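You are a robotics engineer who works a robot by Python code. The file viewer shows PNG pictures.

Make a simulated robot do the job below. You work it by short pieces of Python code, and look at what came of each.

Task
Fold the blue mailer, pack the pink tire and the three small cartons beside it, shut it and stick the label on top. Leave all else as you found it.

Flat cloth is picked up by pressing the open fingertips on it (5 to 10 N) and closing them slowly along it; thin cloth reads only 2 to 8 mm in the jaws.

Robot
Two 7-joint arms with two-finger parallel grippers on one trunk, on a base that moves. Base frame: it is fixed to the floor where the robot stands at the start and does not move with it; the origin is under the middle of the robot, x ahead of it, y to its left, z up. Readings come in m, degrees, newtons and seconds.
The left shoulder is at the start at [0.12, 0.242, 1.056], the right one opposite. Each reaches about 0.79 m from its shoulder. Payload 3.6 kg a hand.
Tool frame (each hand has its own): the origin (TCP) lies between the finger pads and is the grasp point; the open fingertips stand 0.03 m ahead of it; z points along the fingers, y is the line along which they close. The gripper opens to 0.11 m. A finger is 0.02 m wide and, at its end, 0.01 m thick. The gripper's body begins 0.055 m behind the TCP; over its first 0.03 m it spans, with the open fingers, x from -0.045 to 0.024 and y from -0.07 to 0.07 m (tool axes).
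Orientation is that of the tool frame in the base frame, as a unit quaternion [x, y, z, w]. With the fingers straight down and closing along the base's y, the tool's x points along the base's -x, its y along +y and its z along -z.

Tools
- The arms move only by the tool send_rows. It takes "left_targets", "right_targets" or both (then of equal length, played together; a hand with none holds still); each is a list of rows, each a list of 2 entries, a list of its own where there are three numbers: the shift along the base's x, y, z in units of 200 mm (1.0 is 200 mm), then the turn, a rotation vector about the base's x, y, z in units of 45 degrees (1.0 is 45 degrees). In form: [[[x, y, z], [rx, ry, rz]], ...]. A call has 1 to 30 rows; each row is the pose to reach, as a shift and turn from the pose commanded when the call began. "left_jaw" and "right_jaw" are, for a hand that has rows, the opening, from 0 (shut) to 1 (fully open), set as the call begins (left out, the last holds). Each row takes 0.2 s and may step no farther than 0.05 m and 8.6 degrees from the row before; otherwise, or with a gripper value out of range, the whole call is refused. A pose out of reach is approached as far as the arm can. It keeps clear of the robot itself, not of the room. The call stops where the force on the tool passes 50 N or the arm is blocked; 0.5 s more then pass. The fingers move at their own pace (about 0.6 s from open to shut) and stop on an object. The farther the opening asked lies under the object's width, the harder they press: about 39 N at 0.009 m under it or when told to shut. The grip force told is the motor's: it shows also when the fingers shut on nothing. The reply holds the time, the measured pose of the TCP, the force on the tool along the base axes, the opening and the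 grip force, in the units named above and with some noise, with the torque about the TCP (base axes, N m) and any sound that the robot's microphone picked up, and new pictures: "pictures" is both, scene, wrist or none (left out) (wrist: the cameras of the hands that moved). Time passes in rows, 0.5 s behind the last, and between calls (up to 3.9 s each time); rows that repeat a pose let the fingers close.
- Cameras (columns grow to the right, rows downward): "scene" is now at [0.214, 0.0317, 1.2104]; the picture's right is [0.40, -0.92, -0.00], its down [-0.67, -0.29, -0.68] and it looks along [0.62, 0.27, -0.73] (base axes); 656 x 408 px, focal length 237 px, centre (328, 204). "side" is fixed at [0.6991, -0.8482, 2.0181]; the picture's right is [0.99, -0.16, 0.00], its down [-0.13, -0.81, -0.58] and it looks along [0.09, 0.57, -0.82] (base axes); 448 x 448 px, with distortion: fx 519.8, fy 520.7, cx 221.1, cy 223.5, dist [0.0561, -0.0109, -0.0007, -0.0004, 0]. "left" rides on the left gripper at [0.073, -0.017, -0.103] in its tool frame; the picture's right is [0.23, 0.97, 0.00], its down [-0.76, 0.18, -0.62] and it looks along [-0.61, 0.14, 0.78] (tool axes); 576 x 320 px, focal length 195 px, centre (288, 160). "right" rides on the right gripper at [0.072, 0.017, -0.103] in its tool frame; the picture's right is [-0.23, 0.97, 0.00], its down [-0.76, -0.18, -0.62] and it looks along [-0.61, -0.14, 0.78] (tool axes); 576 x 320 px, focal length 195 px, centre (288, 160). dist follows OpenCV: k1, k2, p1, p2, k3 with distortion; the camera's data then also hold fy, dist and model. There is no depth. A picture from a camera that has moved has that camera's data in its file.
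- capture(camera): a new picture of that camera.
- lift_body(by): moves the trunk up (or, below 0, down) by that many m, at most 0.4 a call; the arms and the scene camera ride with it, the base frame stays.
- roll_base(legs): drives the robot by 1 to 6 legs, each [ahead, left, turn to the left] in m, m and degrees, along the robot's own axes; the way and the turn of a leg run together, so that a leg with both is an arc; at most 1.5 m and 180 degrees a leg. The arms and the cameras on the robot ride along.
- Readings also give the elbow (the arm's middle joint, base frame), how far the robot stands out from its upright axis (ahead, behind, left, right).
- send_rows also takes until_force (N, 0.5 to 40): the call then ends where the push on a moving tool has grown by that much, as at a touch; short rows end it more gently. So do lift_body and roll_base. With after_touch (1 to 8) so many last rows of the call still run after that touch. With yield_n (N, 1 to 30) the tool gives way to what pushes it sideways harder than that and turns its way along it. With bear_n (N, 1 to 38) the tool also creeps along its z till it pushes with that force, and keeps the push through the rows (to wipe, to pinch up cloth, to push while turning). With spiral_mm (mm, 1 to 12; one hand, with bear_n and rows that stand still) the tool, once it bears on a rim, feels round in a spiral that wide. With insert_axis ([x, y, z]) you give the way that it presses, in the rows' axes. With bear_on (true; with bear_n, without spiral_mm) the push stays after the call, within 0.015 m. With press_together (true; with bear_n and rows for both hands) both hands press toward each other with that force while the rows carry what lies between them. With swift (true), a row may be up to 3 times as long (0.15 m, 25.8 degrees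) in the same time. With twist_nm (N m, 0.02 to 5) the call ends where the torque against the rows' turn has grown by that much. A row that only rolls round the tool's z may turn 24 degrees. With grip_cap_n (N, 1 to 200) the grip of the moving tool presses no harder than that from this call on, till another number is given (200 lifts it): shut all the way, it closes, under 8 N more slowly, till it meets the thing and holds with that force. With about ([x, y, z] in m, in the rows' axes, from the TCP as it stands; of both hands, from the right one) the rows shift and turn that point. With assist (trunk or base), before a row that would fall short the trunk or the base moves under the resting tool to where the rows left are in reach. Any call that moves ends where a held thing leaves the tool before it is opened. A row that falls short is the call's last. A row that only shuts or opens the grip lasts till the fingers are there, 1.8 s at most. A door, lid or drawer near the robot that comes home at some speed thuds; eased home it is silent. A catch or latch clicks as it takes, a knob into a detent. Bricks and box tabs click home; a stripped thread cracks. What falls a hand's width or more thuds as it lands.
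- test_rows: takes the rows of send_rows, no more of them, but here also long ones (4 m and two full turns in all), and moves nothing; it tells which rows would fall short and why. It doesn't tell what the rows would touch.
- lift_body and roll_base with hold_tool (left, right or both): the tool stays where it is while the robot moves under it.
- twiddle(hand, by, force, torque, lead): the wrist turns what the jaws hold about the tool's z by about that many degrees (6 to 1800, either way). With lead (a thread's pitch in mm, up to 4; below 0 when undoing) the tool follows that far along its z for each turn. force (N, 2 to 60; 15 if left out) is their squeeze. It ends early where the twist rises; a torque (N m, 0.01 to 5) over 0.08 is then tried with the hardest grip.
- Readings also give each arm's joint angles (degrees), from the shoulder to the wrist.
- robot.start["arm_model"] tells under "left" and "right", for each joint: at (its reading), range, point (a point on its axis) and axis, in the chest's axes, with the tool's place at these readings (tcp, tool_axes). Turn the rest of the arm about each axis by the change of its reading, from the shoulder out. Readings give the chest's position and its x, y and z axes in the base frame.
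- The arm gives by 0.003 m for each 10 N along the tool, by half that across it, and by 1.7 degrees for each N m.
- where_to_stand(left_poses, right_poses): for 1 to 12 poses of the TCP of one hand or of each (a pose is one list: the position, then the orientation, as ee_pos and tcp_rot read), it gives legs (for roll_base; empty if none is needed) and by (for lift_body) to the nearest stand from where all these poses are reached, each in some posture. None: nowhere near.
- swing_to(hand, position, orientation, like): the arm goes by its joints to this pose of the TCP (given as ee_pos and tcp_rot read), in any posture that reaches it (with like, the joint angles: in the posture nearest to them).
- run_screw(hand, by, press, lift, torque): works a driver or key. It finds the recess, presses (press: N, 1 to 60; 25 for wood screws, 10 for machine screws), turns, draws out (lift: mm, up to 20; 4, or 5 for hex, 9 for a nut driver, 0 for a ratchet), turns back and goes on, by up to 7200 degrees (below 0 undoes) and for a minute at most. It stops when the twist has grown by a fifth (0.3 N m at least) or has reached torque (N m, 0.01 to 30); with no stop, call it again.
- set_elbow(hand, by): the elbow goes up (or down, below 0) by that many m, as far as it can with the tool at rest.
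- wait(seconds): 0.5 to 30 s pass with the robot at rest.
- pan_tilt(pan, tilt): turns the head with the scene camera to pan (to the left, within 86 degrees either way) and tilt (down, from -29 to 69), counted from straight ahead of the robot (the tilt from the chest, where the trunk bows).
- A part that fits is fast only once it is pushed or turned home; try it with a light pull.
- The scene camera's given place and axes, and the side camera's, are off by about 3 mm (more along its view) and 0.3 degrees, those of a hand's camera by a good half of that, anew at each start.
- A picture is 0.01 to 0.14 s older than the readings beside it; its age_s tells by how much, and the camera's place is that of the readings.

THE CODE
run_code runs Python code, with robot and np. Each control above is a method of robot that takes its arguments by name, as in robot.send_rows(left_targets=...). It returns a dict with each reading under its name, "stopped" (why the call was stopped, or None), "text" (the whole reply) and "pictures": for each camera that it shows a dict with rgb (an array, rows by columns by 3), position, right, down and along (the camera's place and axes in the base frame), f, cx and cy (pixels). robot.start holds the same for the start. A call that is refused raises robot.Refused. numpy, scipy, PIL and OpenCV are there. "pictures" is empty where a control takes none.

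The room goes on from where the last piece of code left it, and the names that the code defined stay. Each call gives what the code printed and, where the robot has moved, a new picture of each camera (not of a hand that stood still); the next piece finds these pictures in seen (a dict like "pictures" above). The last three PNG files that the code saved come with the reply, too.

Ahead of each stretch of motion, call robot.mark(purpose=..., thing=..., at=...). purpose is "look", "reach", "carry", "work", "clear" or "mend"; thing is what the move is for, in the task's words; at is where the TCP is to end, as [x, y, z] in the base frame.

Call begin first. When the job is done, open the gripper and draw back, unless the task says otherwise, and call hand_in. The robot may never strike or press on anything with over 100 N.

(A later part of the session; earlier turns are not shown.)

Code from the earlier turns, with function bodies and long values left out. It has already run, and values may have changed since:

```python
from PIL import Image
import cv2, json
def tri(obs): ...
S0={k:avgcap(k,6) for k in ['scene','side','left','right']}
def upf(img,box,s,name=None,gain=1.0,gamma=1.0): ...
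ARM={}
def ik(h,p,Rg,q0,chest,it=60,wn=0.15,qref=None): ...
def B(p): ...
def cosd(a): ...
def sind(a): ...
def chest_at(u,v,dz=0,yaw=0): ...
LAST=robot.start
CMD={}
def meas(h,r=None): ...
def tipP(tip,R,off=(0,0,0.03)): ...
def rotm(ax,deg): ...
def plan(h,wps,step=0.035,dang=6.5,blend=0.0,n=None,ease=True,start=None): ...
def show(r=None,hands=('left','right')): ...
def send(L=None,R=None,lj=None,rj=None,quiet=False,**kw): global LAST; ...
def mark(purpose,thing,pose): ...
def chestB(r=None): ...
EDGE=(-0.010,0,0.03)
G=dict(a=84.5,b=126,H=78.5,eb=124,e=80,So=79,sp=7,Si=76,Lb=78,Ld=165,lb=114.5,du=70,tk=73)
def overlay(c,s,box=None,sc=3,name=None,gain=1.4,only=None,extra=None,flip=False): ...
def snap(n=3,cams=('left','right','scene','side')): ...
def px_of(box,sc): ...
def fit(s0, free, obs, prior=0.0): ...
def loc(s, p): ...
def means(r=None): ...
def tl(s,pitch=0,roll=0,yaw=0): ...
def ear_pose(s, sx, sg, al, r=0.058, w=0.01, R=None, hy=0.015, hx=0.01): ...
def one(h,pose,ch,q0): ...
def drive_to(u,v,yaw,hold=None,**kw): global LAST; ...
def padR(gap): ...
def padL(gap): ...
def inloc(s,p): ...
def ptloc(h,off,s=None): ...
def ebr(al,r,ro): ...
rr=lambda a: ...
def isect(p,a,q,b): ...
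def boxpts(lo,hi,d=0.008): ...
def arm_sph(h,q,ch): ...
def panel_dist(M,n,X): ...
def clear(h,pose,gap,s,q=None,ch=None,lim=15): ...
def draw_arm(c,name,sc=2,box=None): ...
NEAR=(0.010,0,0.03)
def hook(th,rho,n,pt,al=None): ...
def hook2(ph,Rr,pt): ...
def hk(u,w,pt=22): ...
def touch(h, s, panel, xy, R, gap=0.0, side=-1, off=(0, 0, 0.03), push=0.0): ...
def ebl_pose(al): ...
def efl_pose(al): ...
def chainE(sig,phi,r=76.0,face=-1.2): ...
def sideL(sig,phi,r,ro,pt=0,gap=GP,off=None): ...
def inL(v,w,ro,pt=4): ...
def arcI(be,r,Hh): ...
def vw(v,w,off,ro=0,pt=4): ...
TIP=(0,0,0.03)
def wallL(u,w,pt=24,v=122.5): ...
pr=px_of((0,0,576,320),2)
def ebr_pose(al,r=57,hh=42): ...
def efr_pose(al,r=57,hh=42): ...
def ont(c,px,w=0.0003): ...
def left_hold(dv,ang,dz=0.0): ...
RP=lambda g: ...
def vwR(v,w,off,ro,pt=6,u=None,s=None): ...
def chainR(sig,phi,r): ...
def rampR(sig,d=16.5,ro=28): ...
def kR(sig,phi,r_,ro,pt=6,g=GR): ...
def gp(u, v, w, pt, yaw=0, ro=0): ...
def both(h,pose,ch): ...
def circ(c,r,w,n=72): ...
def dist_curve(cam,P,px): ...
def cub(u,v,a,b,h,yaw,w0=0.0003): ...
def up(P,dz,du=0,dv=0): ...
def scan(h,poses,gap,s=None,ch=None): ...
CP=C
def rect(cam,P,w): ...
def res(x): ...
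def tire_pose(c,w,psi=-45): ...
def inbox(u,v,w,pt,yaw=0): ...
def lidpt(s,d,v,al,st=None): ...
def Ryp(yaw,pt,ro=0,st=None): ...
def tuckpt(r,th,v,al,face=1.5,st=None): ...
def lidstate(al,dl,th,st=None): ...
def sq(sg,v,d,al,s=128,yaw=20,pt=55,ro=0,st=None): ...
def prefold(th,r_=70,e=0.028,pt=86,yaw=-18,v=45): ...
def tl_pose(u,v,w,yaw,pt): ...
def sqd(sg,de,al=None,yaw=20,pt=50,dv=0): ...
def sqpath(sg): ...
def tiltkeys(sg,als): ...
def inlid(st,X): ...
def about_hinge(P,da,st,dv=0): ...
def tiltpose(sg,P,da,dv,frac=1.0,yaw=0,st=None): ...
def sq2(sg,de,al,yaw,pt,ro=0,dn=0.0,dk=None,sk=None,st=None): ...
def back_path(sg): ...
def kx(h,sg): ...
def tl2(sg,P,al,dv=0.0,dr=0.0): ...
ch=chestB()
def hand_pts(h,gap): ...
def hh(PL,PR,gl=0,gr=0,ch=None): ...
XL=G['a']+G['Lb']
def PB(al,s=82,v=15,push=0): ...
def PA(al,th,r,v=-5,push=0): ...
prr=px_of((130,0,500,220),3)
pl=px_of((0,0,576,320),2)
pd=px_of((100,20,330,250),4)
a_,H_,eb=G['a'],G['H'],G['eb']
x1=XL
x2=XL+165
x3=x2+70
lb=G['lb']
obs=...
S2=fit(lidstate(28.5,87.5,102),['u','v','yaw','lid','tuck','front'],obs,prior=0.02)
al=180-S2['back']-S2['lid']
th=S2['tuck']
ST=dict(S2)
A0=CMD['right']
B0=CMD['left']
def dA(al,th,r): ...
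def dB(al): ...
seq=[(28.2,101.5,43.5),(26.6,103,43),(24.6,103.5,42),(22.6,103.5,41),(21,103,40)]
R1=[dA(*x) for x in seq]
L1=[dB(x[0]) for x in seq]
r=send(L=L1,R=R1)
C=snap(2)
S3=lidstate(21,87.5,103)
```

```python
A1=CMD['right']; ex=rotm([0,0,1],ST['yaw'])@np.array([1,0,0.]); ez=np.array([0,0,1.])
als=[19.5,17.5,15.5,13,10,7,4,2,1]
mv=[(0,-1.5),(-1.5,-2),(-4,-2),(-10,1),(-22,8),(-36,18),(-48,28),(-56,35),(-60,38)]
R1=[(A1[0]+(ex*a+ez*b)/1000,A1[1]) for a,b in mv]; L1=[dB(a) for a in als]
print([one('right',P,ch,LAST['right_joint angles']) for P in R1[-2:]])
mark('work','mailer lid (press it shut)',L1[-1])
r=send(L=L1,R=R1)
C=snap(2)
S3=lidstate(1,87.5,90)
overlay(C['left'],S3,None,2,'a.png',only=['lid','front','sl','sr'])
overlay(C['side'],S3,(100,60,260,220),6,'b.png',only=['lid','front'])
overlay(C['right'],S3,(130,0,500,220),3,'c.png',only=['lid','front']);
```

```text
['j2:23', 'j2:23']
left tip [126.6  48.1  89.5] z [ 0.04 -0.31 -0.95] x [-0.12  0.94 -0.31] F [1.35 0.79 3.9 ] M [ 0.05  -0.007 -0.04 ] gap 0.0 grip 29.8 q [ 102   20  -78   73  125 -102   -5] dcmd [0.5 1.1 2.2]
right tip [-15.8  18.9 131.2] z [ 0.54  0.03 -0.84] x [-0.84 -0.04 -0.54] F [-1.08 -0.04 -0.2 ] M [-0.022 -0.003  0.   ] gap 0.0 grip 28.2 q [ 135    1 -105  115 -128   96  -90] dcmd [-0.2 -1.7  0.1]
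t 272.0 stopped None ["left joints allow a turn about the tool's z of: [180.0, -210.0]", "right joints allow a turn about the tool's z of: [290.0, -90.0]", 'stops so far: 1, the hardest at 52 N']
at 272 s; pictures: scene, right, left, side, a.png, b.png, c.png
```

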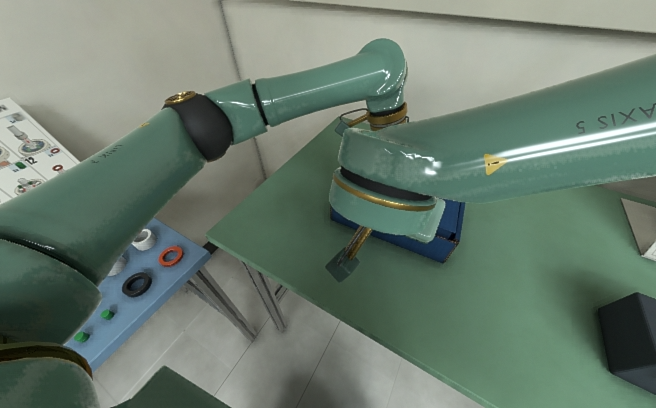

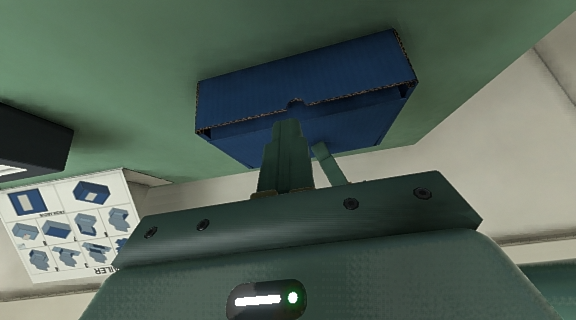

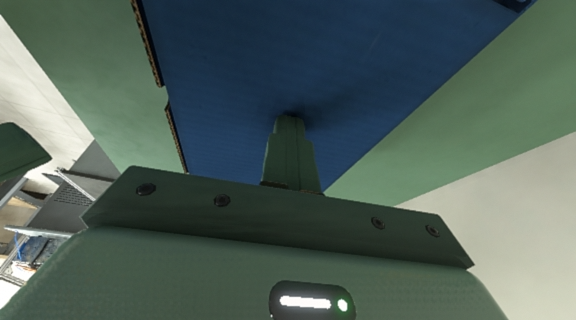

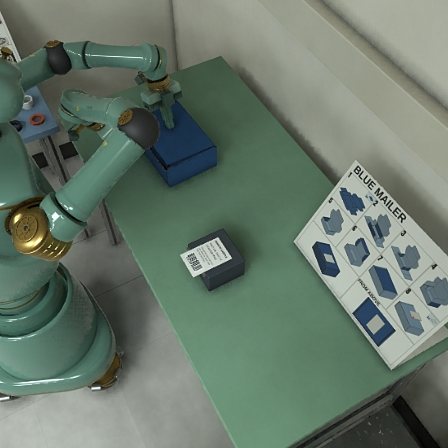

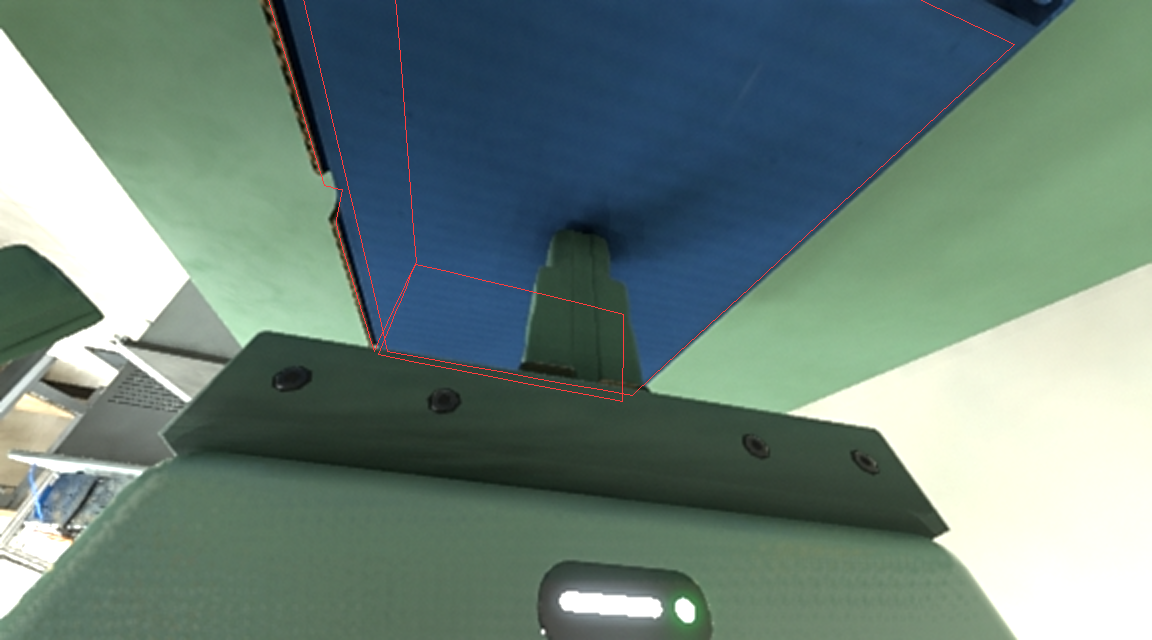

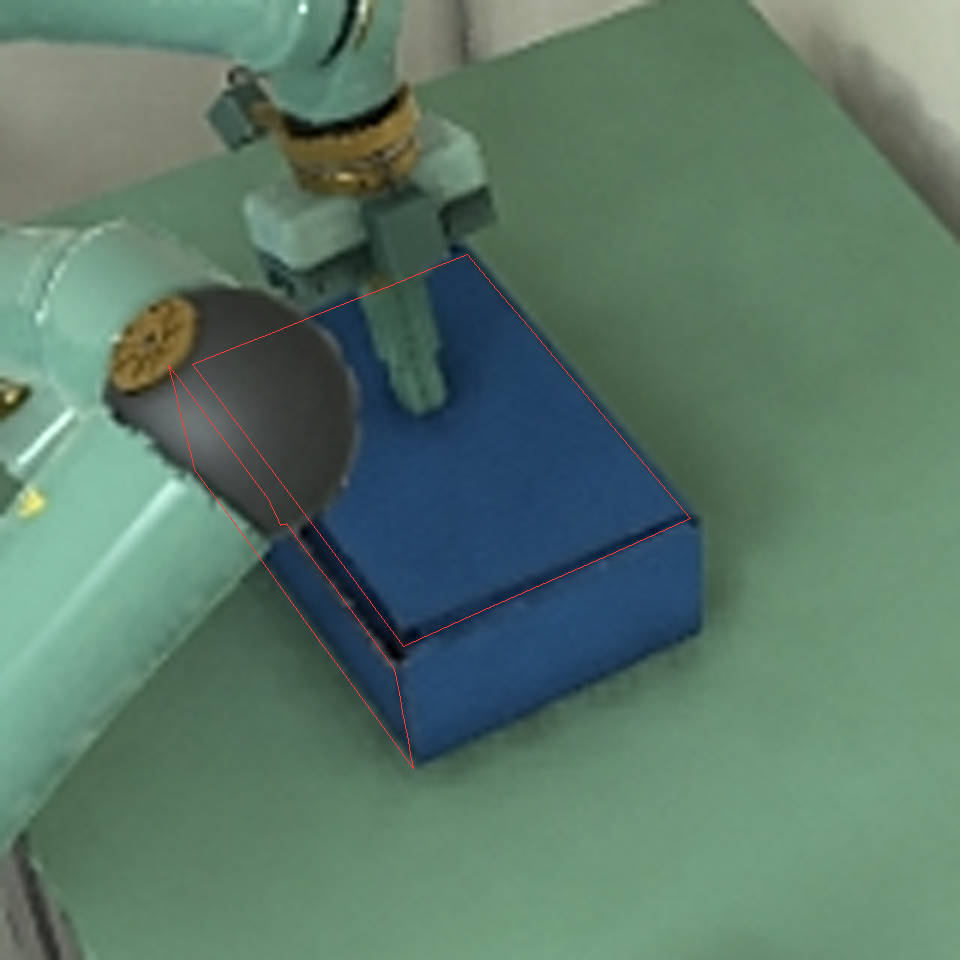

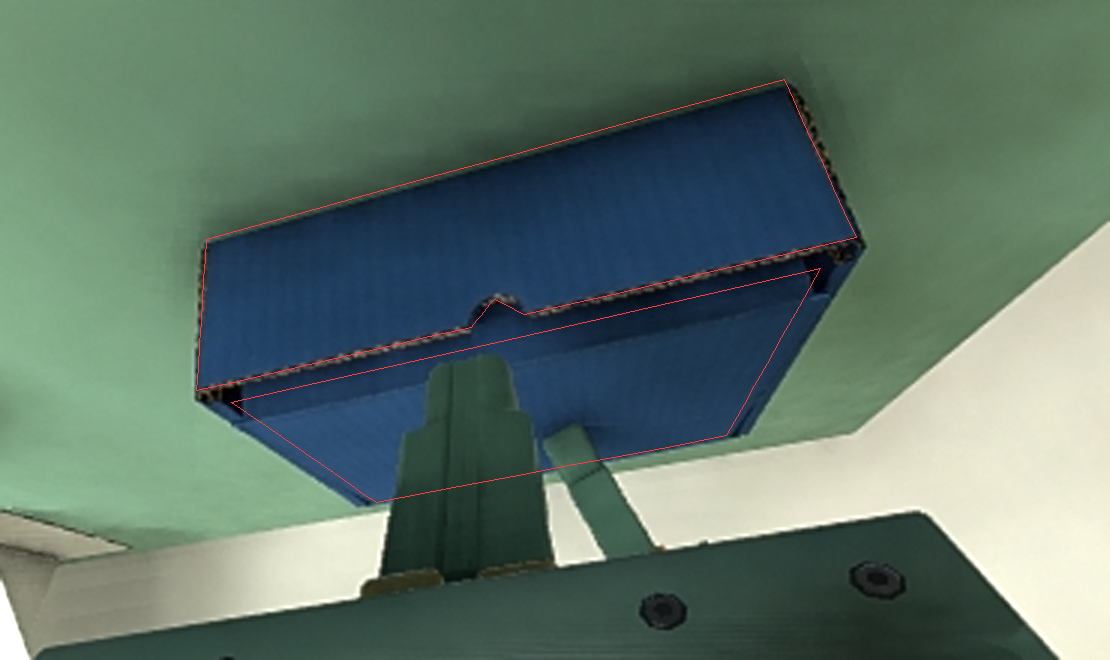

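```python
B1=CMD['left']
L1=[up(B1,-d/1000) for d in (2.5,5,7,9,10.5,12,13.5,15)]
mark('work','mailer lid (press it home)',L1[-2])
r=send(L=L1,until_force=10)
C=snap(2)
S3=lidstate(-1,87.5,90)
overlay(C['left'],S3,None,2,'a.png',only=['lid','front','sl','sr'])
overlay(C['side'],None,(100,60,260,220),6,'b.png',only=['lid','front'])
overlay(C['right'],S3,(130,0,500,220),3,'c.png',only=['lid','front']);
```

```text
left tip [126.9  48.8  82. ] z [ 0.04 -0.31 -0.95] x [-0.12  0.94 -0.31] F [-0.21 -0.88  2.2 ] M [ 0.009 -0.003  0.01 ] gap 0.0 grip 30.6 q [ 101   20  -78   74  124 -101   -6] dcmd [-0.  -0.   0.6]
right tip [-15.9  18.9 131.1] z [ 0.54  0.02 -0.84] x [-0.84 -0.04 -0.54] F [-0.38 -0.18 -0.8 ] M [ 0.003 -0.022 -0.03 ] gap 0.0 grip 28.0 q [ 135    1 -105  115 -128   96  -90] dcmd [-0.3 -1.6 -0. ]
t 274.0 stopped stopped in row 7 (left hand): the force on the tool changed by as much as was asked; the commanded pose now lies on the row's line, as far along as the tool got ["left joints allow a turn about the tool's z of: [180.0, -210.0]", 'stops so far: 1, the hardest at 52 N', "stopped in row 7 (left hand): the force on the tool changed by as much as was asked; the commanded pose now lies on the row's line, as far along as the tool got"]
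at 274 s; pictures: scene, left, side, a.png, b.png, c.png
```

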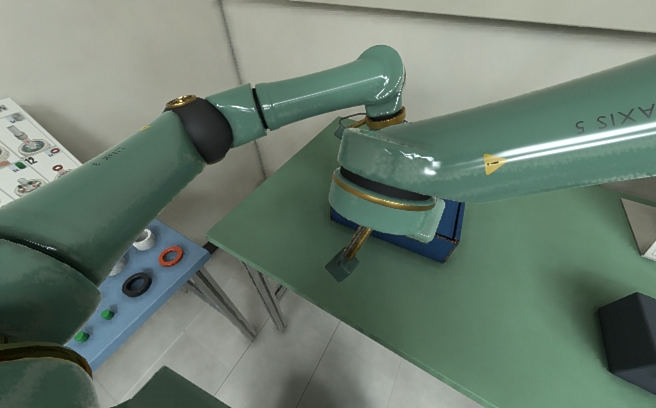

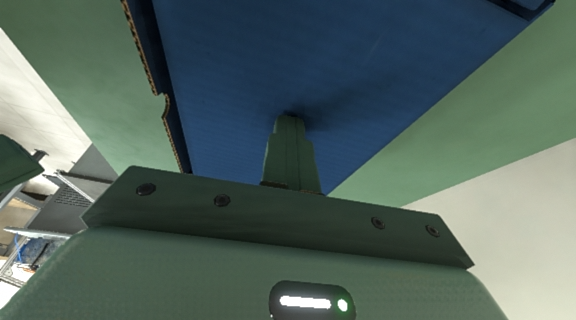

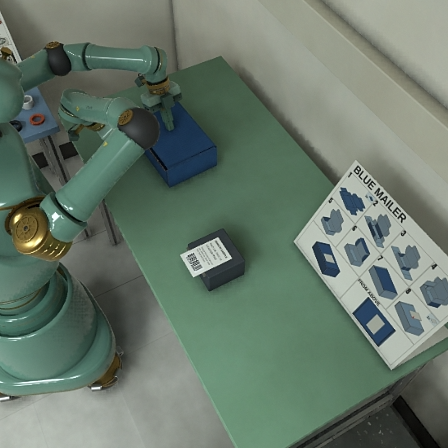

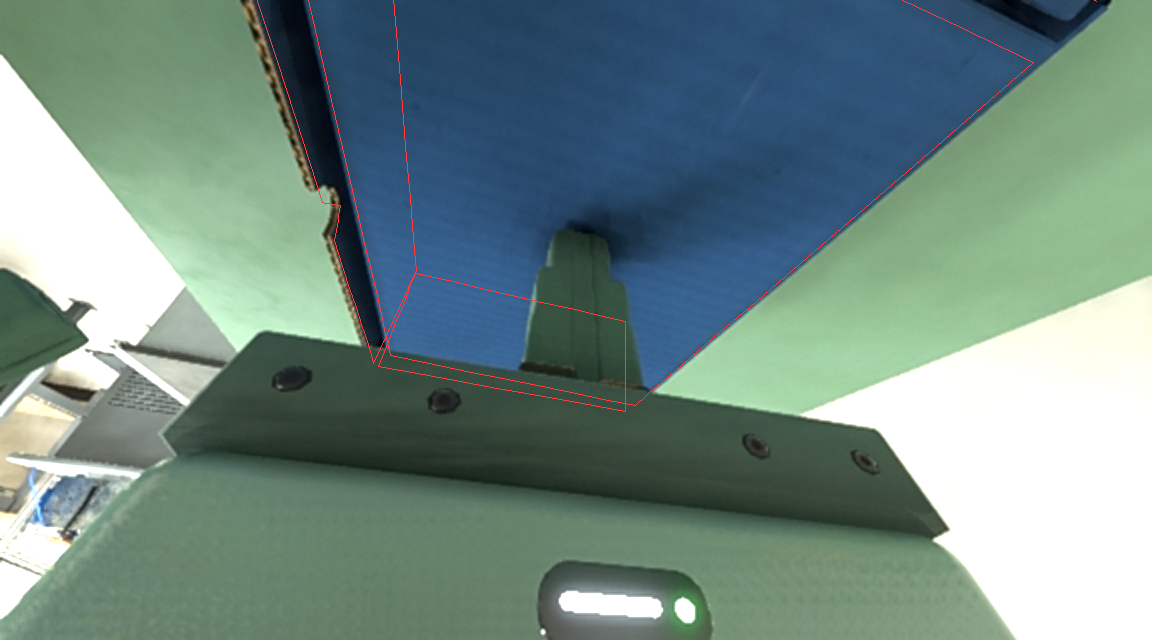

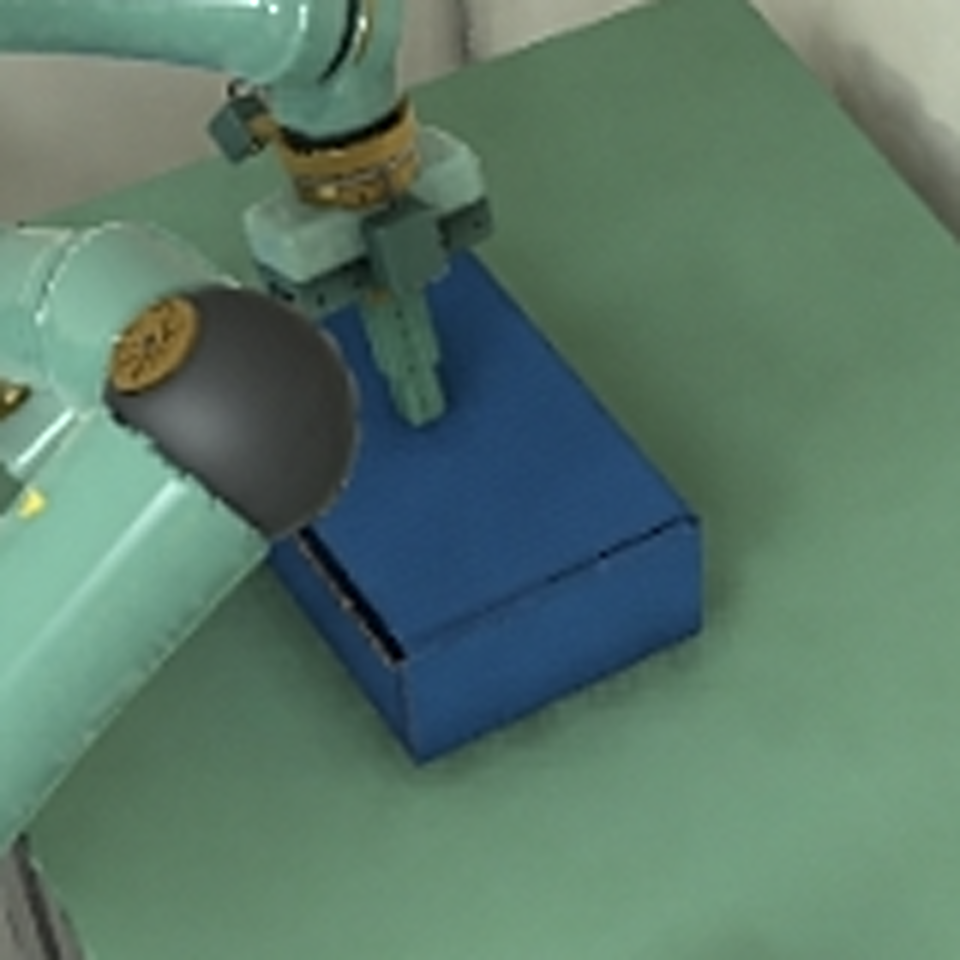

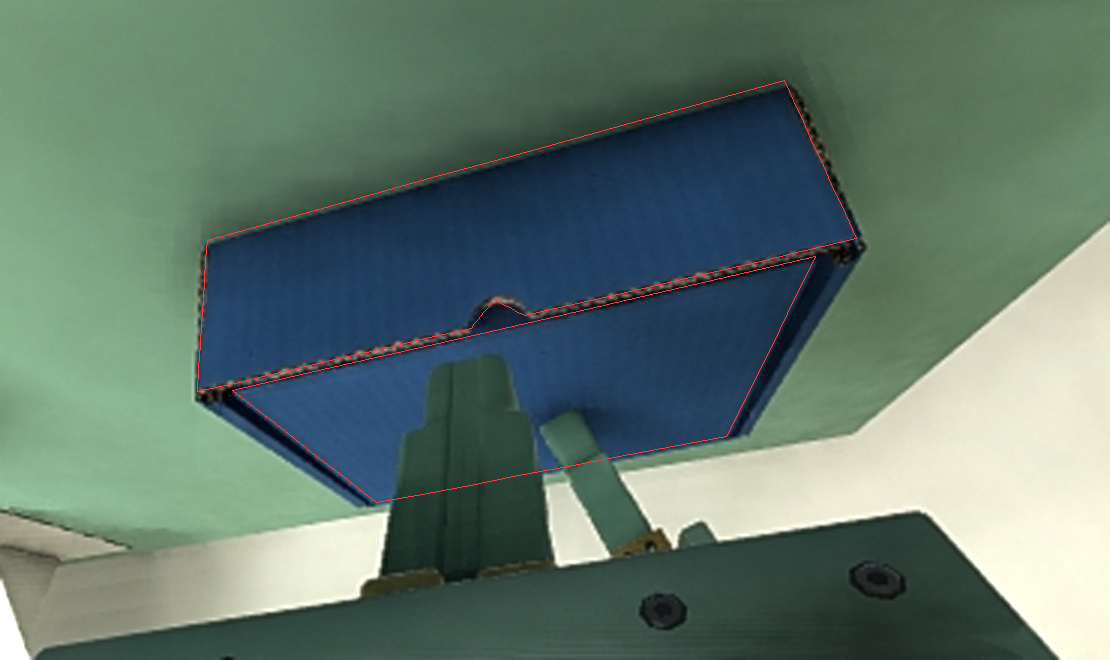

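```python
ST=lidstate(-1.5,87.5,88)
C=snap(8)
Image.fromarray(upf(C['side']['rgb'],(165,215,265,305),10,None,1.0)).save('a.png')
Image.fromarray(upf(C['side']['rgb'],(290,155,448,375),5,None,1.0)).save('b.png')
Image.fromarray(upf(C['right']['rgb'],(0,80,180,300),5,None,1.2)).rotate(180).save('c.png')
```

```text
at 274 s; pictures: a.png, b.png, c.png
```

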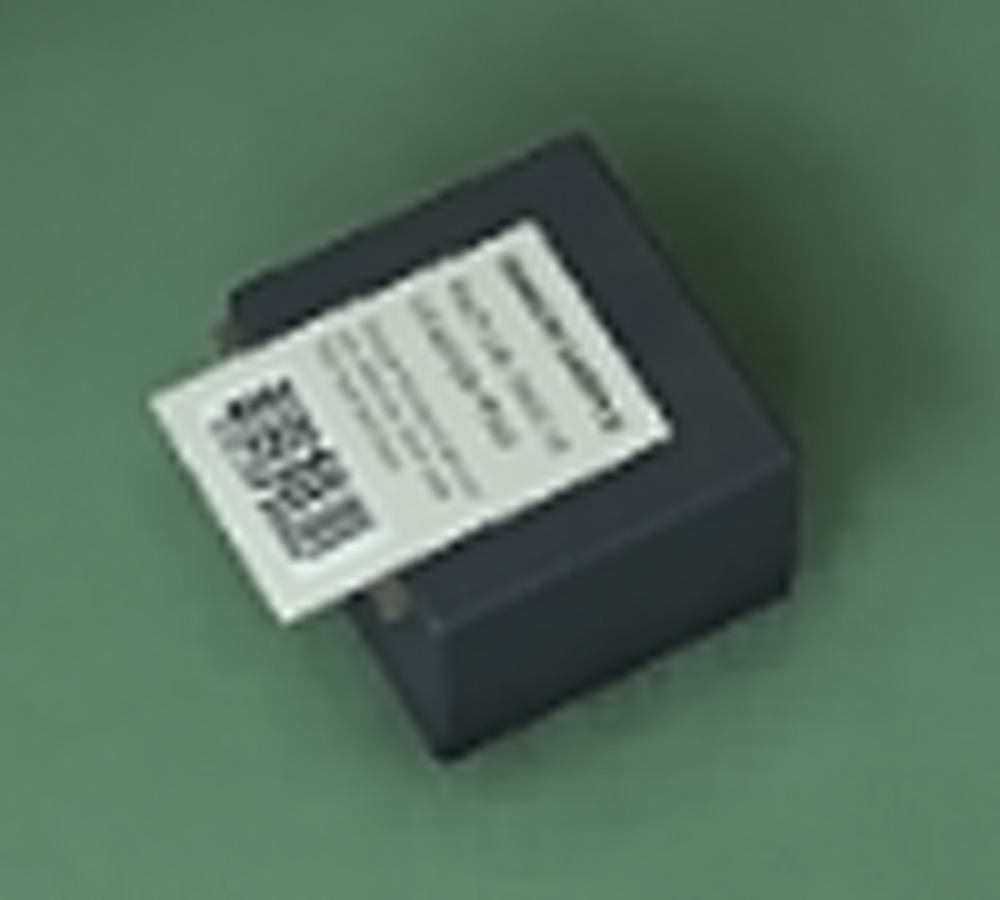

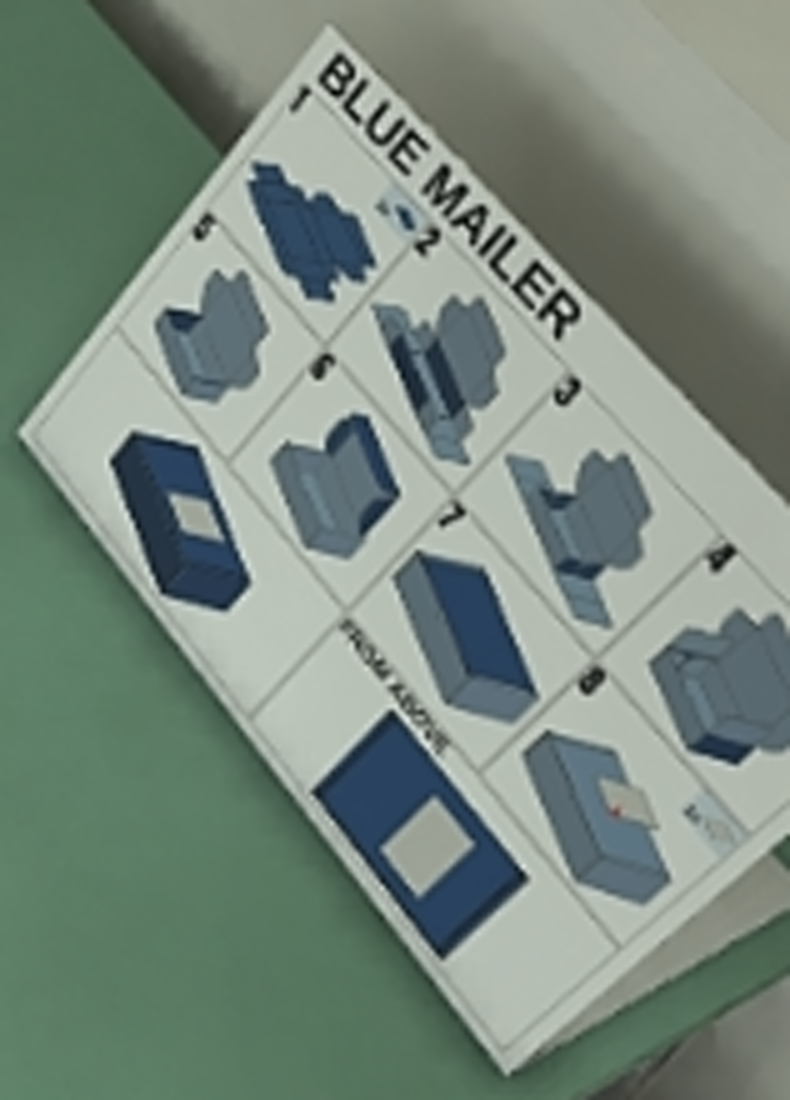

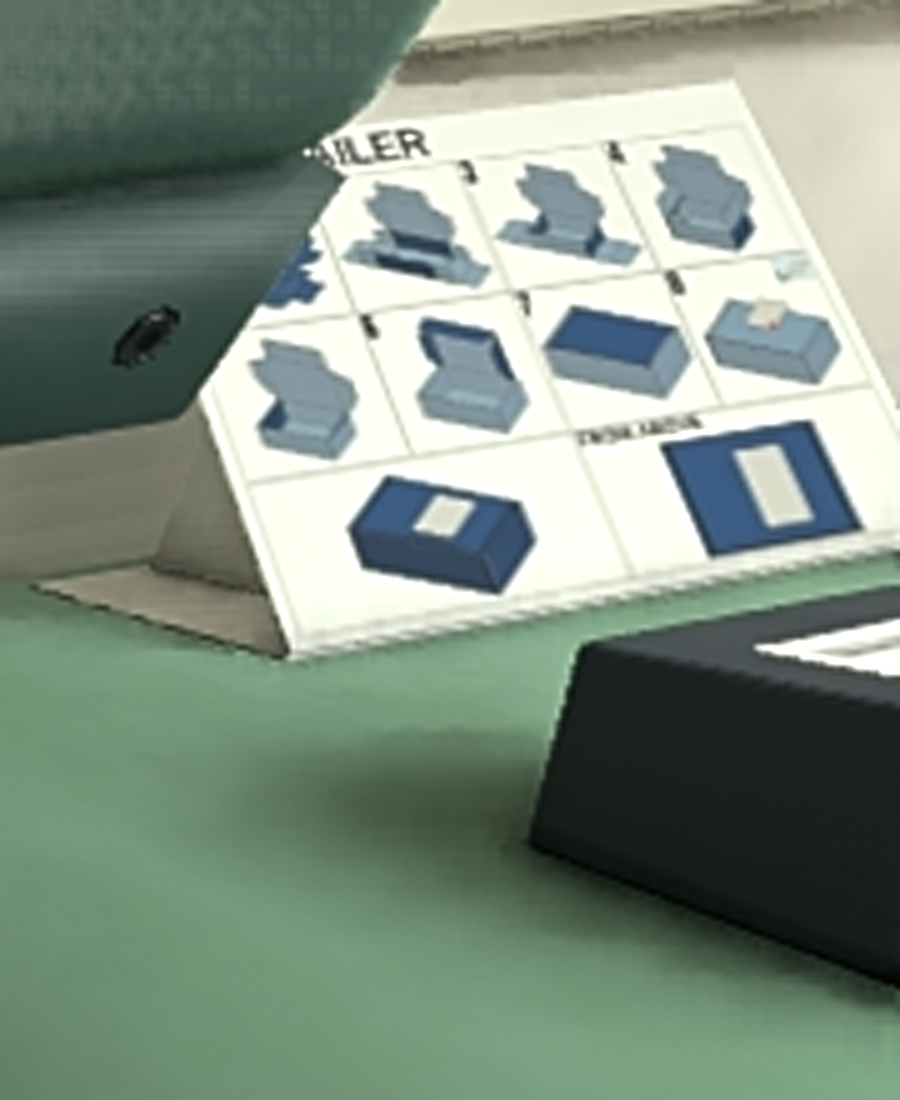

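```python
p10=px_of((165,215,265,305),10); p5=px_of((0,80,180,300),5)
Cs=C['side']
for a,b in (((581,130),(318,452)),((531,218),(147,451))):
    p,res=tri([(Cs,*p10(*a)),(C['right'],*p5(*b))]); print(np.round(B(p)*1000,1),res)
print('bottom',ont(C['right'],p5(370,255))*1000,ont(Cs,p10(791,590))*1000,ont(Cs,p10(440,768))*1000)
for w in (0.070,0.074):
    print(w); rect(Cs,[p10(148,402),p10(531,218),p10(672,434),p10(285,625)],w); rect(Cs,[p10(228,293),p10(581,130),p10(797,455),p10(440,622)],w)
Hm=cv2.getPerspectiveTransform(np.float32([(392,710),(528,878),(443,960),(312,792)]),np.float32([(86,127.5),(86,-127.5),(-86,-127.5),(-86,127.5)]))
X=cv2.perspectiveTransform(np.float32([[(436,796),(474,845),(420,898),(382,850)]]),Hm)[0]; print(X,X.mean(0))
Image.fromarray(upf(CP['right']['rgb'],(0,0,576,320),2,None,1.2)).rotate(180).save('a.png')
Image.fromarray(upf(C['scene']['rgb'],(556,250,656,408),6,None,1.5)).save('b.png')
Image.fromarray(upf(S0['scene']['rgb'],(0,0,656,408),2,None,1.2)).save('c.png')
```

```text
[  91.9 -351.4   74.7] [array([-0.37,  0.58]), array([1.28, 0.68])]
[  65.7 -371.6   77.8] [array([-0.29,  0.41]), array([1.07, 0.51])]
bottom [ 9.42637135e+01 -3.58439668e+02  3.00000000e-01] [ 9.53176013e+01 -4.66192132e+02  3.00000000e-01] [-1.3957569e+01 -4.6806506e+02  3.0000000e-01]
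0.07
[  11.6 -406.2   70. ] 115.6 1.1 77.3 90.5
[  41.6 -406.3   70. ] 106.7 -0.0 116.7 90.6
0.074
[  10.5 -408.4   74. ] 115.2 1.1 77.0 90.5
[  40.5 -408.5   74. ] 106.4 -0.0 116.3 90.6
[[ 56.733494  16.303448]
 [ 55.127132 -56.52026 ]
 [-56.037888 -56.51599 ]
 [-56.428726  16.248667]] [ -0.15149689 -20.121035  ]
at 274 s; pictures: a.png, b.png, c.png
```

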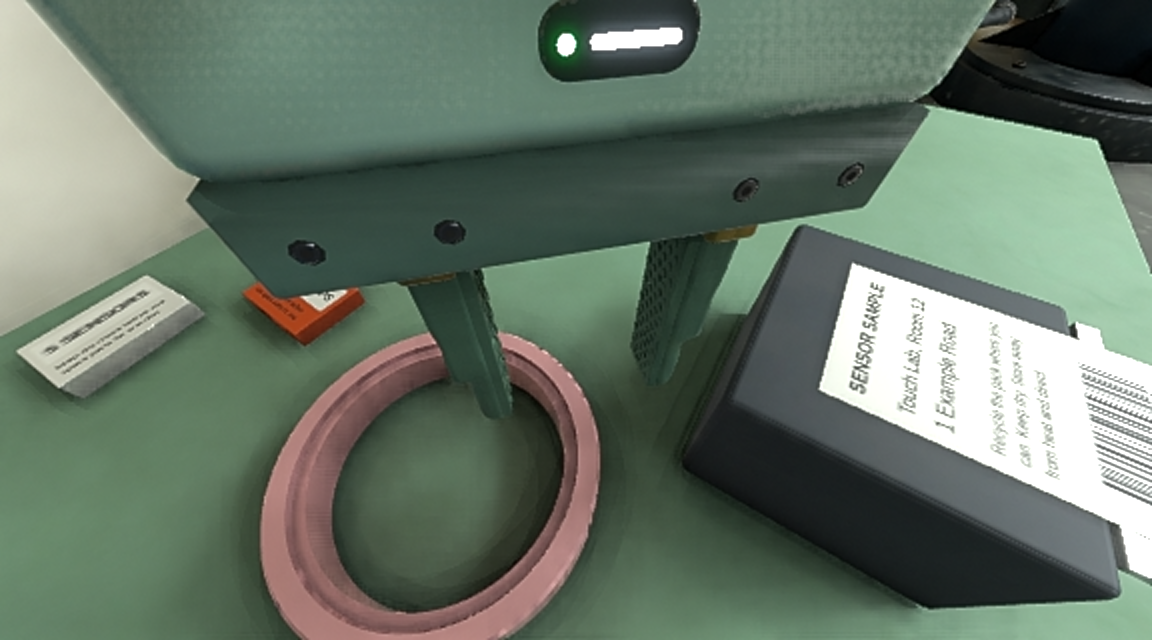

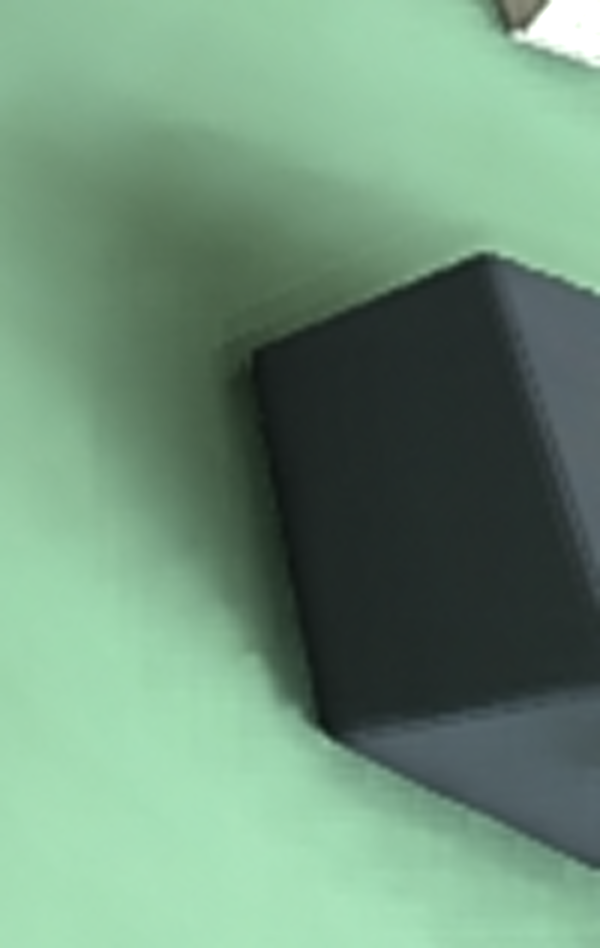

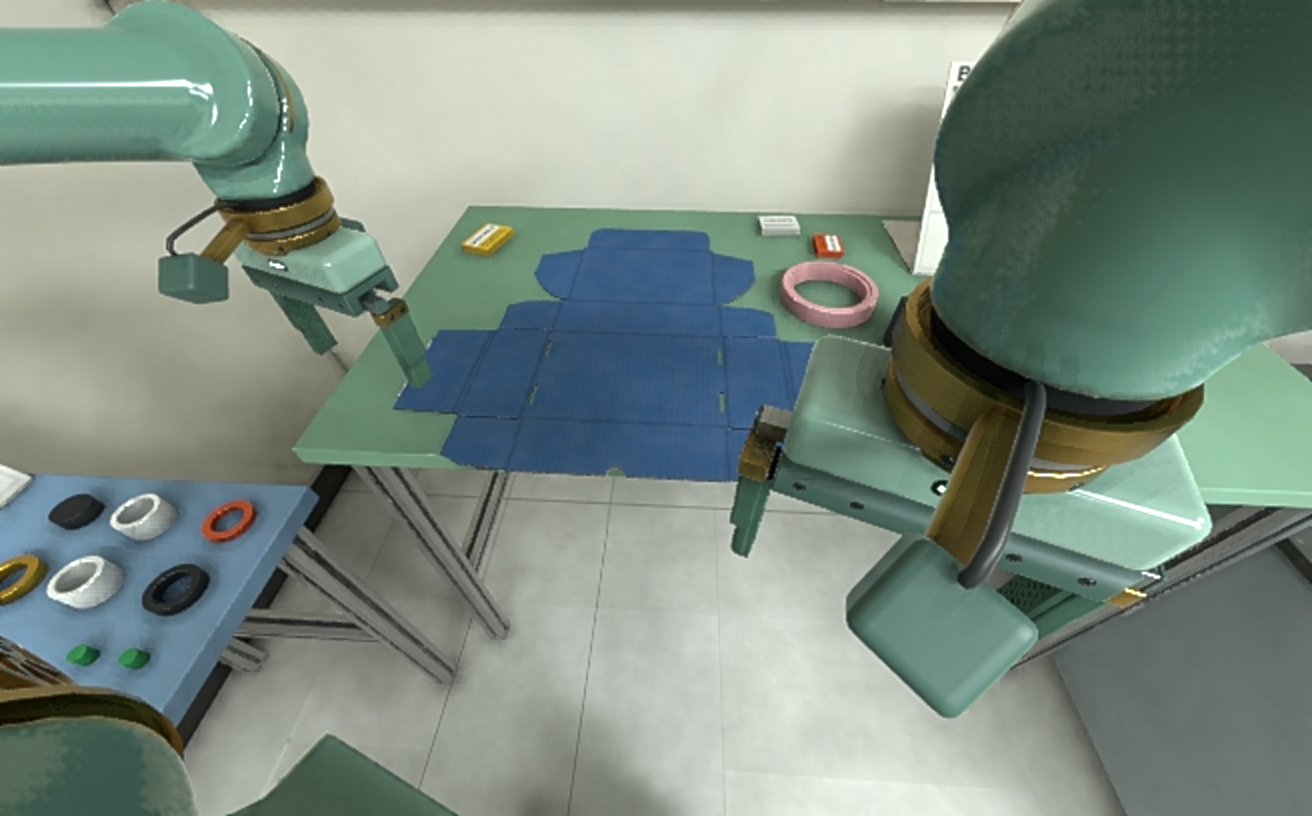

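```python
for a,b in (((531,218),(333,250)),((672,434),(301,376)),((581,130),(423,242))):
    p,res=tri([(Cs,*p10(*a)),(CP['right'],*pr(*b))]); print(np.round(B(p)*1000,1),res)
def RH(yaw,dip,up_y=1):
    R=np.array([[0,0,1.],[up_y,0,0],[0,up_y,0]])  # columns x,y,z : x=+v,y=+w,z=+u
    return rotm([0,0,1],yaw)@rotm([0,1,0],dip)@R
print(RH(0,0),np.linalg.det(RH(0,0)))
Ppick=tipP([-0.030,-0.408,0.075],RH(1,4)); Ppre=up(Ppick,0.005,-0.06); Plift=up(Ppick,0.07,-0.03)
Pplace=tipP(loc(ST,[-0.040,-0.020,0.097]),RH(ST['yaw'],8))
Lfar=tl_pose(45,-20,82,-60,25); Lnear=tl_pose(-45,-20,82,-60,25)
import itertools
def best(h,P,ch,qs):
    o=[]
    for q0 in qs:
        q,ep,er,_=ik(h,P[0],P[1],q0,ch,it=70,wn=0.4); rng=ARM[h]['rng']; mg=np.minimum(q-rng[:,0],rng[:,1]-q)
        o.append((mg.min() if ep<0.001 and er<0.5 else -ep*1000-er,q))
    return max(o,key=lambda x:x[0])
print(ARM['right']['rng'].T)
for u,v,yaw in [(-0.668,-0.02,-19.75),(-0.62,-0.05,-20),(-0.60,-0.02,-30),(-0.62,-0.1,-20),(-0.66,-0.1,-20),(-0.58,-0.08,-30),(-0.62,-0.12,-30),(-0.62,-0.08,-10),(-0.56,-0.1,-20)]:
    c=chest_at(u,v,0,yaw)
    qs=[[110,20,-105,80,-115,60,-30],[110,20,-105,80,-60,40,-60]]
    print((u,v,yaw),[(int(m),np.round(q).astype(int).tolist()) for m,q in [best('right',P,c,qs) for P in (Ppre,Pplace)]],[one('left',P,c,LAST['left_joint angles']) for P in (Lfar,Lnear)])
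```

```text
[  66.3 -371.3   78.8] [array([-0.15,  0.04]), array([0.47, 0.4 ])]
[  66.6 -447.4   77. ] [array([-0.23,  0.08]), array([0.57, 0.39])]
[  91.8 -352.3   78.2] [array([-0.25,  0.08]), array([0.73, 0.7 ])]
[[0. 0. 1.]
 [1. 0. 0.]
 [0. 1. 0.]] 1.0
[[ -66.  -23. -147.    2. -164. -164. -172.]
 [ 170.  147.  147.  144.  164.  164.  172.]]
(-0.668, -0.02, -19.75) [(34, [94, 51, -109, 110, -23, -53, -136]), (-122, [89, -21, -100, 38, 5, -53, -156])] ['j4:27', 'j5:58']
(-0.62, -0.05, -20) [(23, [91, 54, -109, 121, -20, -63, -139]), (-98, [88, -21, -100, 51, 9, -67, -154])] ['j5:59', 'j4:50']
(-0.6, -0.02, -30) [(30, [95, 44, -112, 114, -23, -55, -137]), (-164, [85, -21, -98, 53, 4, -63, -159])] ['j5:54', 'j4:36']
(-0.62, -0.1, -20) [(20, [92, 46, -112, 123, -12, -75, -139]), (-202, [84, -21, -97, 44, 6, -68, -157])] ['j5:56', 'j4:49']
(-0.66, -0.1, -20) [(28, [95, 41, -112, 115, -11, -71, -137]), (-284, [86, -21, -97, 30, 4, -57, -158])] ['j4:39', 'j5:52']
(-0.58, -0.08, -30) [(22, [95, 38, -115, 121, -15, -70, -138]), (-242, [80, -21, -97, 53, 4, -71, -160])] ['j5:50', 'j4:31']
(-0.62, -0.12, -30) [(29, [97, 27, -116, 114, -8, -75, -135]), (-359, [80, -21, -97, 42, 4, -67, -161])] ['j5:49', 'j4:42']
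(-0.62, -0.08, -10) [(13, [80, 67, -102, 130, -20, -71, -141]), (3, [94, -19, -105, 60, 20, -79, -144])] ['j4:41', 'j5:56']
(-0.56, -0.1, -20) [(9, [85, 54, -110, 134, -17, -79, -141]), (-127, [83, -21, -98, 61, 11, -83, -152])] ['j5:52', 'j4:33']
at 274 s; pictures: none, as the robot has not moved
```

```python
rg=np.random.default_rng(0)
def sols(h,P,ch,n=14):
    rng=ARM[h]['rng']; o=[]
    for i in range(n):
        q0=np.array([rg.uniform(20,130),rg.uniform(0,70),rg.uniform(-130,0),rg.uniform(50,120),rg.uniform(-140,140),rg.uniform(-100,100),rg.uniform(-150,150)])
        q,ep,er,Pj=ik(h,P[0],P[1],q0,ch,it=60,wn=0.4); mg=np.minimum(q-rng[:,0],rng[:,1]-q)
        if ep<0.001 and er<0.5: o.append((int(mg.min()),np.round(q).astype(int).tolist(),np.round(Pj[3],2).tolist()))
    return sorted(o,reverse=True)
for st in [(-0.62,-0.02,-15),(-0.62,0.03,-15)]:
    c=chest_at(st[0],st[1],0,st[2]); print(st)
    for P in (Ppre,Pplace):
        for s in sols('right',P,c)[:6]: print('  ',s)
        print()
print(LAST['text'])
```

```text
(-0.62, -0.02, -15)
   (21, [83, 67, -101, 123, -27, -56, -139], [-0.51, -0.59, 0.21])
   (21, [83, 67, -101, 123, -27, -56, -140], [-0.51, -0.59, 0.21])
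   (21, [83, 67, -101, 123, -27, -56, -140], [-0.51, -0.59, 0.21])
   (21, [69, 67, -85, 123, 127, 51, 6], [-0.52, -0.58, 0.19])
   (21, [61, 67, -75, 123, 129, 48, 3], [-0.53, -0.58, 0.18])
   (21, [15, 15, 2, 123, 43, -41, 88], [-0.57, -0.37, -0.03])

   (6, [96, -16, -108, 66, 19, -76, -143], [-0.26, -0.25, 0.22])
   (6, [96, -16, -108, 66, 19, -76, -143], [-0.26, -0.25, 0.22])
   (6, [96, -16, -108, 66, 19, -76, -143], [-0.26, -0.25, 0.22])
   (5, [67, -17, -68, 66, 131, 64, -36], [-0.31, -0.23, 0.1])
   (5, [67, -17, -68, 66, 131, 64, -36], [-0.31, -0.23, 0.1])
   (5, [67, -17, -68, 66, 131, 64, -36], [-0.31, -0.23, 0.1])

(-0.62, 0.03, -15)
   (26, [79, 72, -95, 118, -36, -45, -135], [-0.54, -0.54, 0.22])
   (26, [78, 72, -94, 118, -36, -44, -136], [-0.54, -0.54, 0.22])
   (26, [61, 72, -74, 118, 125, 39, 16], [-0.55, -0.54, 0.19])
   (26, [59, 72, -71, 118, 125, 39, 15], [-0.55, -0.54, 0.19])
   (26, [16, 18, 9, 118, 57, -42, 78], [-0.56, -0.34, -0.02])
   (26, [16, 18, 8, 118, 57, -41, 78], [-0.57, -0.34, -0.02])

   (15, [99, -8, -110, 75, 19, -76, -140], [-0.26, -0.25, 0.23])
   (13, [65, -9, -65, 75, 134, 63, -40], [-0.32, -0.22, 0.08])
   (13, [64, -9, -65, 75, 134, 63, -40], [-0.32, -0.22, 0.08])
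   (13, [64, -9, -65, 75, 134, 63, -40], [-0.32, -0.22, 0.08])
   (13, [64, -9, -65, 75, 133, 63, -40], [-0.32, -0.22, 0.08])
   (2, [48, -21, -42, 75, -27, -49, 146], [-0.37, -0.15, 0.05])

time: 274.0
left_ee_pos: [0.7213, 0.3416, 0.8905]
left_tcp_rot: [0.516, 0.843, -0.083, 0.132]
left_ft_force: [0.1, -0.9, 2.2]
left_moment: [0.01, 0.0, 0.01]
left_finger_gap: 0.0
left_gripper_force: 30.6
left_joint angles: [100.6, 20.4, -77.9, 73.9, 124.3, -101.2, -5.9]
left_elbow: [0.4256, 0.4902, 1.032]
right_ee_pos: [0.5861, 0.2507, 0.9363]
right_tcp_rot: [-0.185, 0.941, 0.055, 0.277]
right_ft_force: [-0.3, -0.3, -0.8]
right_moment: [0.01, -0.02, -0.03]
right_finger_gap: 0.0
right_gripper_force: 28.0
right_joint angles: [135.2, 1.3, -105.3, 115.0, -128.1, 95.7, -90.0]
right_elbow: [0.6466, -0.0067, 1.2022]
left joints allow a turn about the tool's z of: [180.0, -210.0]
trunk travel left (down, up): [-0.177, 0.586]
robot x, y, heading: [0.1952, 0.0125, 26.7]
stands out: [0.675, 0.305, 0.396, 0.303]
chest position: [0.2851, 0.0566, 1.0624]
chest axes: [[0.8567, 0.4335, -0.2795], [-0.4515, 0.8923, 0.0], [0.2494, 0.1262, 0.9601]]
head pan, tilt: [23.3, 47.3]
stops so far: 1, the hardest at 52 N
stopped in row 7 (left hand): the force on the tool changed by as much as was asked; the commanded pose now lies on the row's line, as far along as the tool got
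at 274 s; pictures: none, as the robot has not moved
```

```python
def posesY(gy):
    Ppick=tipP([-0.031,-0.412,0.078],RH(1+gy,3)); Ppre=(Ppick[0]-0.06*Ppick[1][:,2],Ppick[1])
    Pplace=tipP(loc(ST,[-0.040,-0.022,0.097]),RH(ST['yaw']+gy,8)); return Ppre,Ppick,Pplace
for gy in (12,20):
  Ppre,Ppick,Pplace=posesY(gy); print(gy)
  for u,v,yaw in [(-0.62,-0.02,-15),(-0.62,0.02,-15),(-0.60,0.0,-20),(-0.64,-0.02,-10),(-0.64,-0.05,-5),(-0.66,-0.05,0),(-0.62,0.0,-20),(-0.64,0.0,-15),(-0.66,-0.074,6.9)]:
    c=chest_at(u,v,0,yaw)
    qs=[[90,55,-105,110,-30,-50,-135]]
    print((u,v,yaw),[(int(m),np.round(q).astype(int).tolist()) for m,q in [best('right',P,c,qs) for P in (Ppre,Pplace)]],[one('left',P,c,LAST['left_joint angles']) for P in (Lfar,Lnear)])
print(B([0.1952,0.0125,0]),chestB(),chest_at(-0.481,-0.074,0,6.9))
```

```text
12
(-0.62, -0.02, -15) [(29, [72, 72, -86, 115, -59, -30, -125]), (13, [101, -10, -113, 72, 11, -61, -141])] ['j2:48', 'j4:57']
(-0.62, 0.02, -15) [(34, [63, 74, -74, 109, -77, -23, -110]), (19, [103, -3, -114, 78, 9, -61, -139])] ['j2:42', 'j2:58']
(-0.6, 0.0, -20) [(31, [73, 69, -86, 112, -65, -25, -121]), (11, [101, -12, -113, 74, 9, -60, -141])] ['j5:60', 'j4:47']
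(-0.64, -0.02, -10) [(29, [65, 77, -80, 114, -61, -31, -121]), (19, [102, -4, -113, 74, 11, -62, -140])] ['j4:9!(1,0)', 'j2:51']
(-0.64, -0.05, -5) [(23, [57, 83, -76, 121, -54, -39, -124]), (22, [102, -1, -113, 77, 14, -68, -139])] ['j4:16!(15,1)', 'j2:45']
(-0.66, -0.05, 0) [(24, [49, 88, -71, 120, -56, -42, -117]), (28, [102, 6, -113, 79, 14, -68, -138])] ['j4:16!(50,4)', 'j2:30']
(-0.62, 0.0, -20) [(35, [76, 65, -88, 108, -65, -24, -121]), (9, [100, -14, -113, 67, 7, -55, -143])] ['j2:56', 'j4:52']
(-0.64, 0.0, -15) [(35, [71, 70, -82, 109, -66, -25, -119]), (14, [101, -8, -114, 69, 8, -56, -141])] ['j4:33', 'j2:58']
(-0.66, -0.074, 6.9) [(18, [37, 97, -67, 125, -53, -56, -109]), (34, [102, 13, -112, 85, 16, -75, -137])] ['j2:15!(75,5)', 'j4:9']
20
(-0.62, -0.02, -15) [(36, [66, 73, -78, 108, -100, -21, -89]), (16, [103, -6, -115, 74, 1, -50, -139])] ['j2:48', 'j4:57']
(-0.62, 0.02, -15) [(42, [76, 74, -89, 101, -113, -26, -69]), (22, [105, 0, -116, 79, -2, -49, -136])] ['j2:42', 'j2:58']
(-0.6, 0.0, -20) [(39, [77, 69, -88, 105, -108, -22, -79]), (14, [103, -9, -115, 75, 0, -49, -139])] ['j5:60', 'j4:47']
(-0.64, -0.02, -10) [(36, [62, 78, -75, 107, -98, -24, -87]), (22, [104, 0, -116, 75, 1, -51, -138])] ['j4:9!(1,0)', 'j2:51']
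(-0.64, -0.05, -5) [(29, [53, 84, -70, 114, -83, -30, -100]), (25, [104, 3, -115, 79, 5, -57, -138])] ['j4:16!(15,1)', 'j2:45']
(-0.66, -0.05, 0) [(30, [49, 89, -69, 113, -82, -35, -94]), (31, [104, 9, -116, 81, 5, -57, -137])] ['j4:16!(50,4)', 'j2:30']
(-0.62, 0.0, -20) [(42, [80, 65, -90, 101, -108, -22, -78]), (12, [102, -11, -115, 68, -3, -43, -139])] ['j2:56', 'j4:52']
(-0.64, 0.0, -15) [(42, [76, 71, -87, 101, -107, -23, -77]), (17, [103, -5, -116, 70, -2, -44, -138])] ['j4:33', 'j2:58']
(-0.66, -0.074, 6.9) [(25, [41, 98, -70, 119, -72, -49, -93]), (32, [104, 17, -115, 87, 8, -64, -137])] ['j2:15!(75,5)', 'j4:9']
[-0.48056119 -0.07396102 -0.78      ] (array([-0.38104734, -0.06283387,  0.2824    ]), array([[ 0.95279239, -0.12341788,  0.27737439],
       [ 0.11850655,  0.99238076,  0.03449998],
       [-0.2795    ,  0.        ,  0.9601    ]])) (array([-0.38058101, -0.06144505,  0.2818    ]), array([[ 9.52562683e-01, -1.20136839e-01,  2.79734992e-01],
       [ 1.15172021e-01,  9.92757342e-01,  3.40531127e-02],
       [-2.81800000e-01, -2.00000000e-04,  9.59500000e-01]]))
at 274 s; pictures: none, as the robot has not moved
```

```python
Lwait=tl_pose(30,60,135,-65,25)
L1=plan('left',[up(CMD['left'],0.02),Lwait],step=0.03,blend=0.015)
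mark('clear','mailer lid',Lwait)
r=send(L=L1)
C=snap(4)
overlay(C['left'],ST,None,2,'a.png',only=['lid','front'])
overlay(C['side'],None,(100,60,260,220),6,'b.png',only=['lid','front'])
overlay(C['right'],ST,(130,0,500,220),3,'c.png',only=['lid','front']);
```

```text
left tip [148.9  90.3 135.3] z [ 0.2  -0.37 -0.91] x [-0.43  0.8  -0.42] F [-0.07  0.98  0.2 ] M [0.026 0.012 0.   ] gap 0.0 grip 30.1 q [104  29 -76  80 122 -95  10] dcmd [ 1.  -2.6  0. ]
right tip [-15.6  19.  130.9] z [ 0.54  0.02 -0.84] x [-0.84 -0.04 -0.54] F [-0.82  0.08  0.1 ] M [ 0.025 -0.02  -0.01 ] gap 0.0 grip 28.2 q [ 135    1 -105  115 -128   96  -90] dcmd [ 0.  -1.5 -0.2]
t 275.8 stopped None ["left joints allow a turn about the tool's z of: [210.0, -190.0]", 'stops so far: 1, the hardest at 52 N']
at 276 s; pictures: scene, left, side, a.png, b.png, c.png
```

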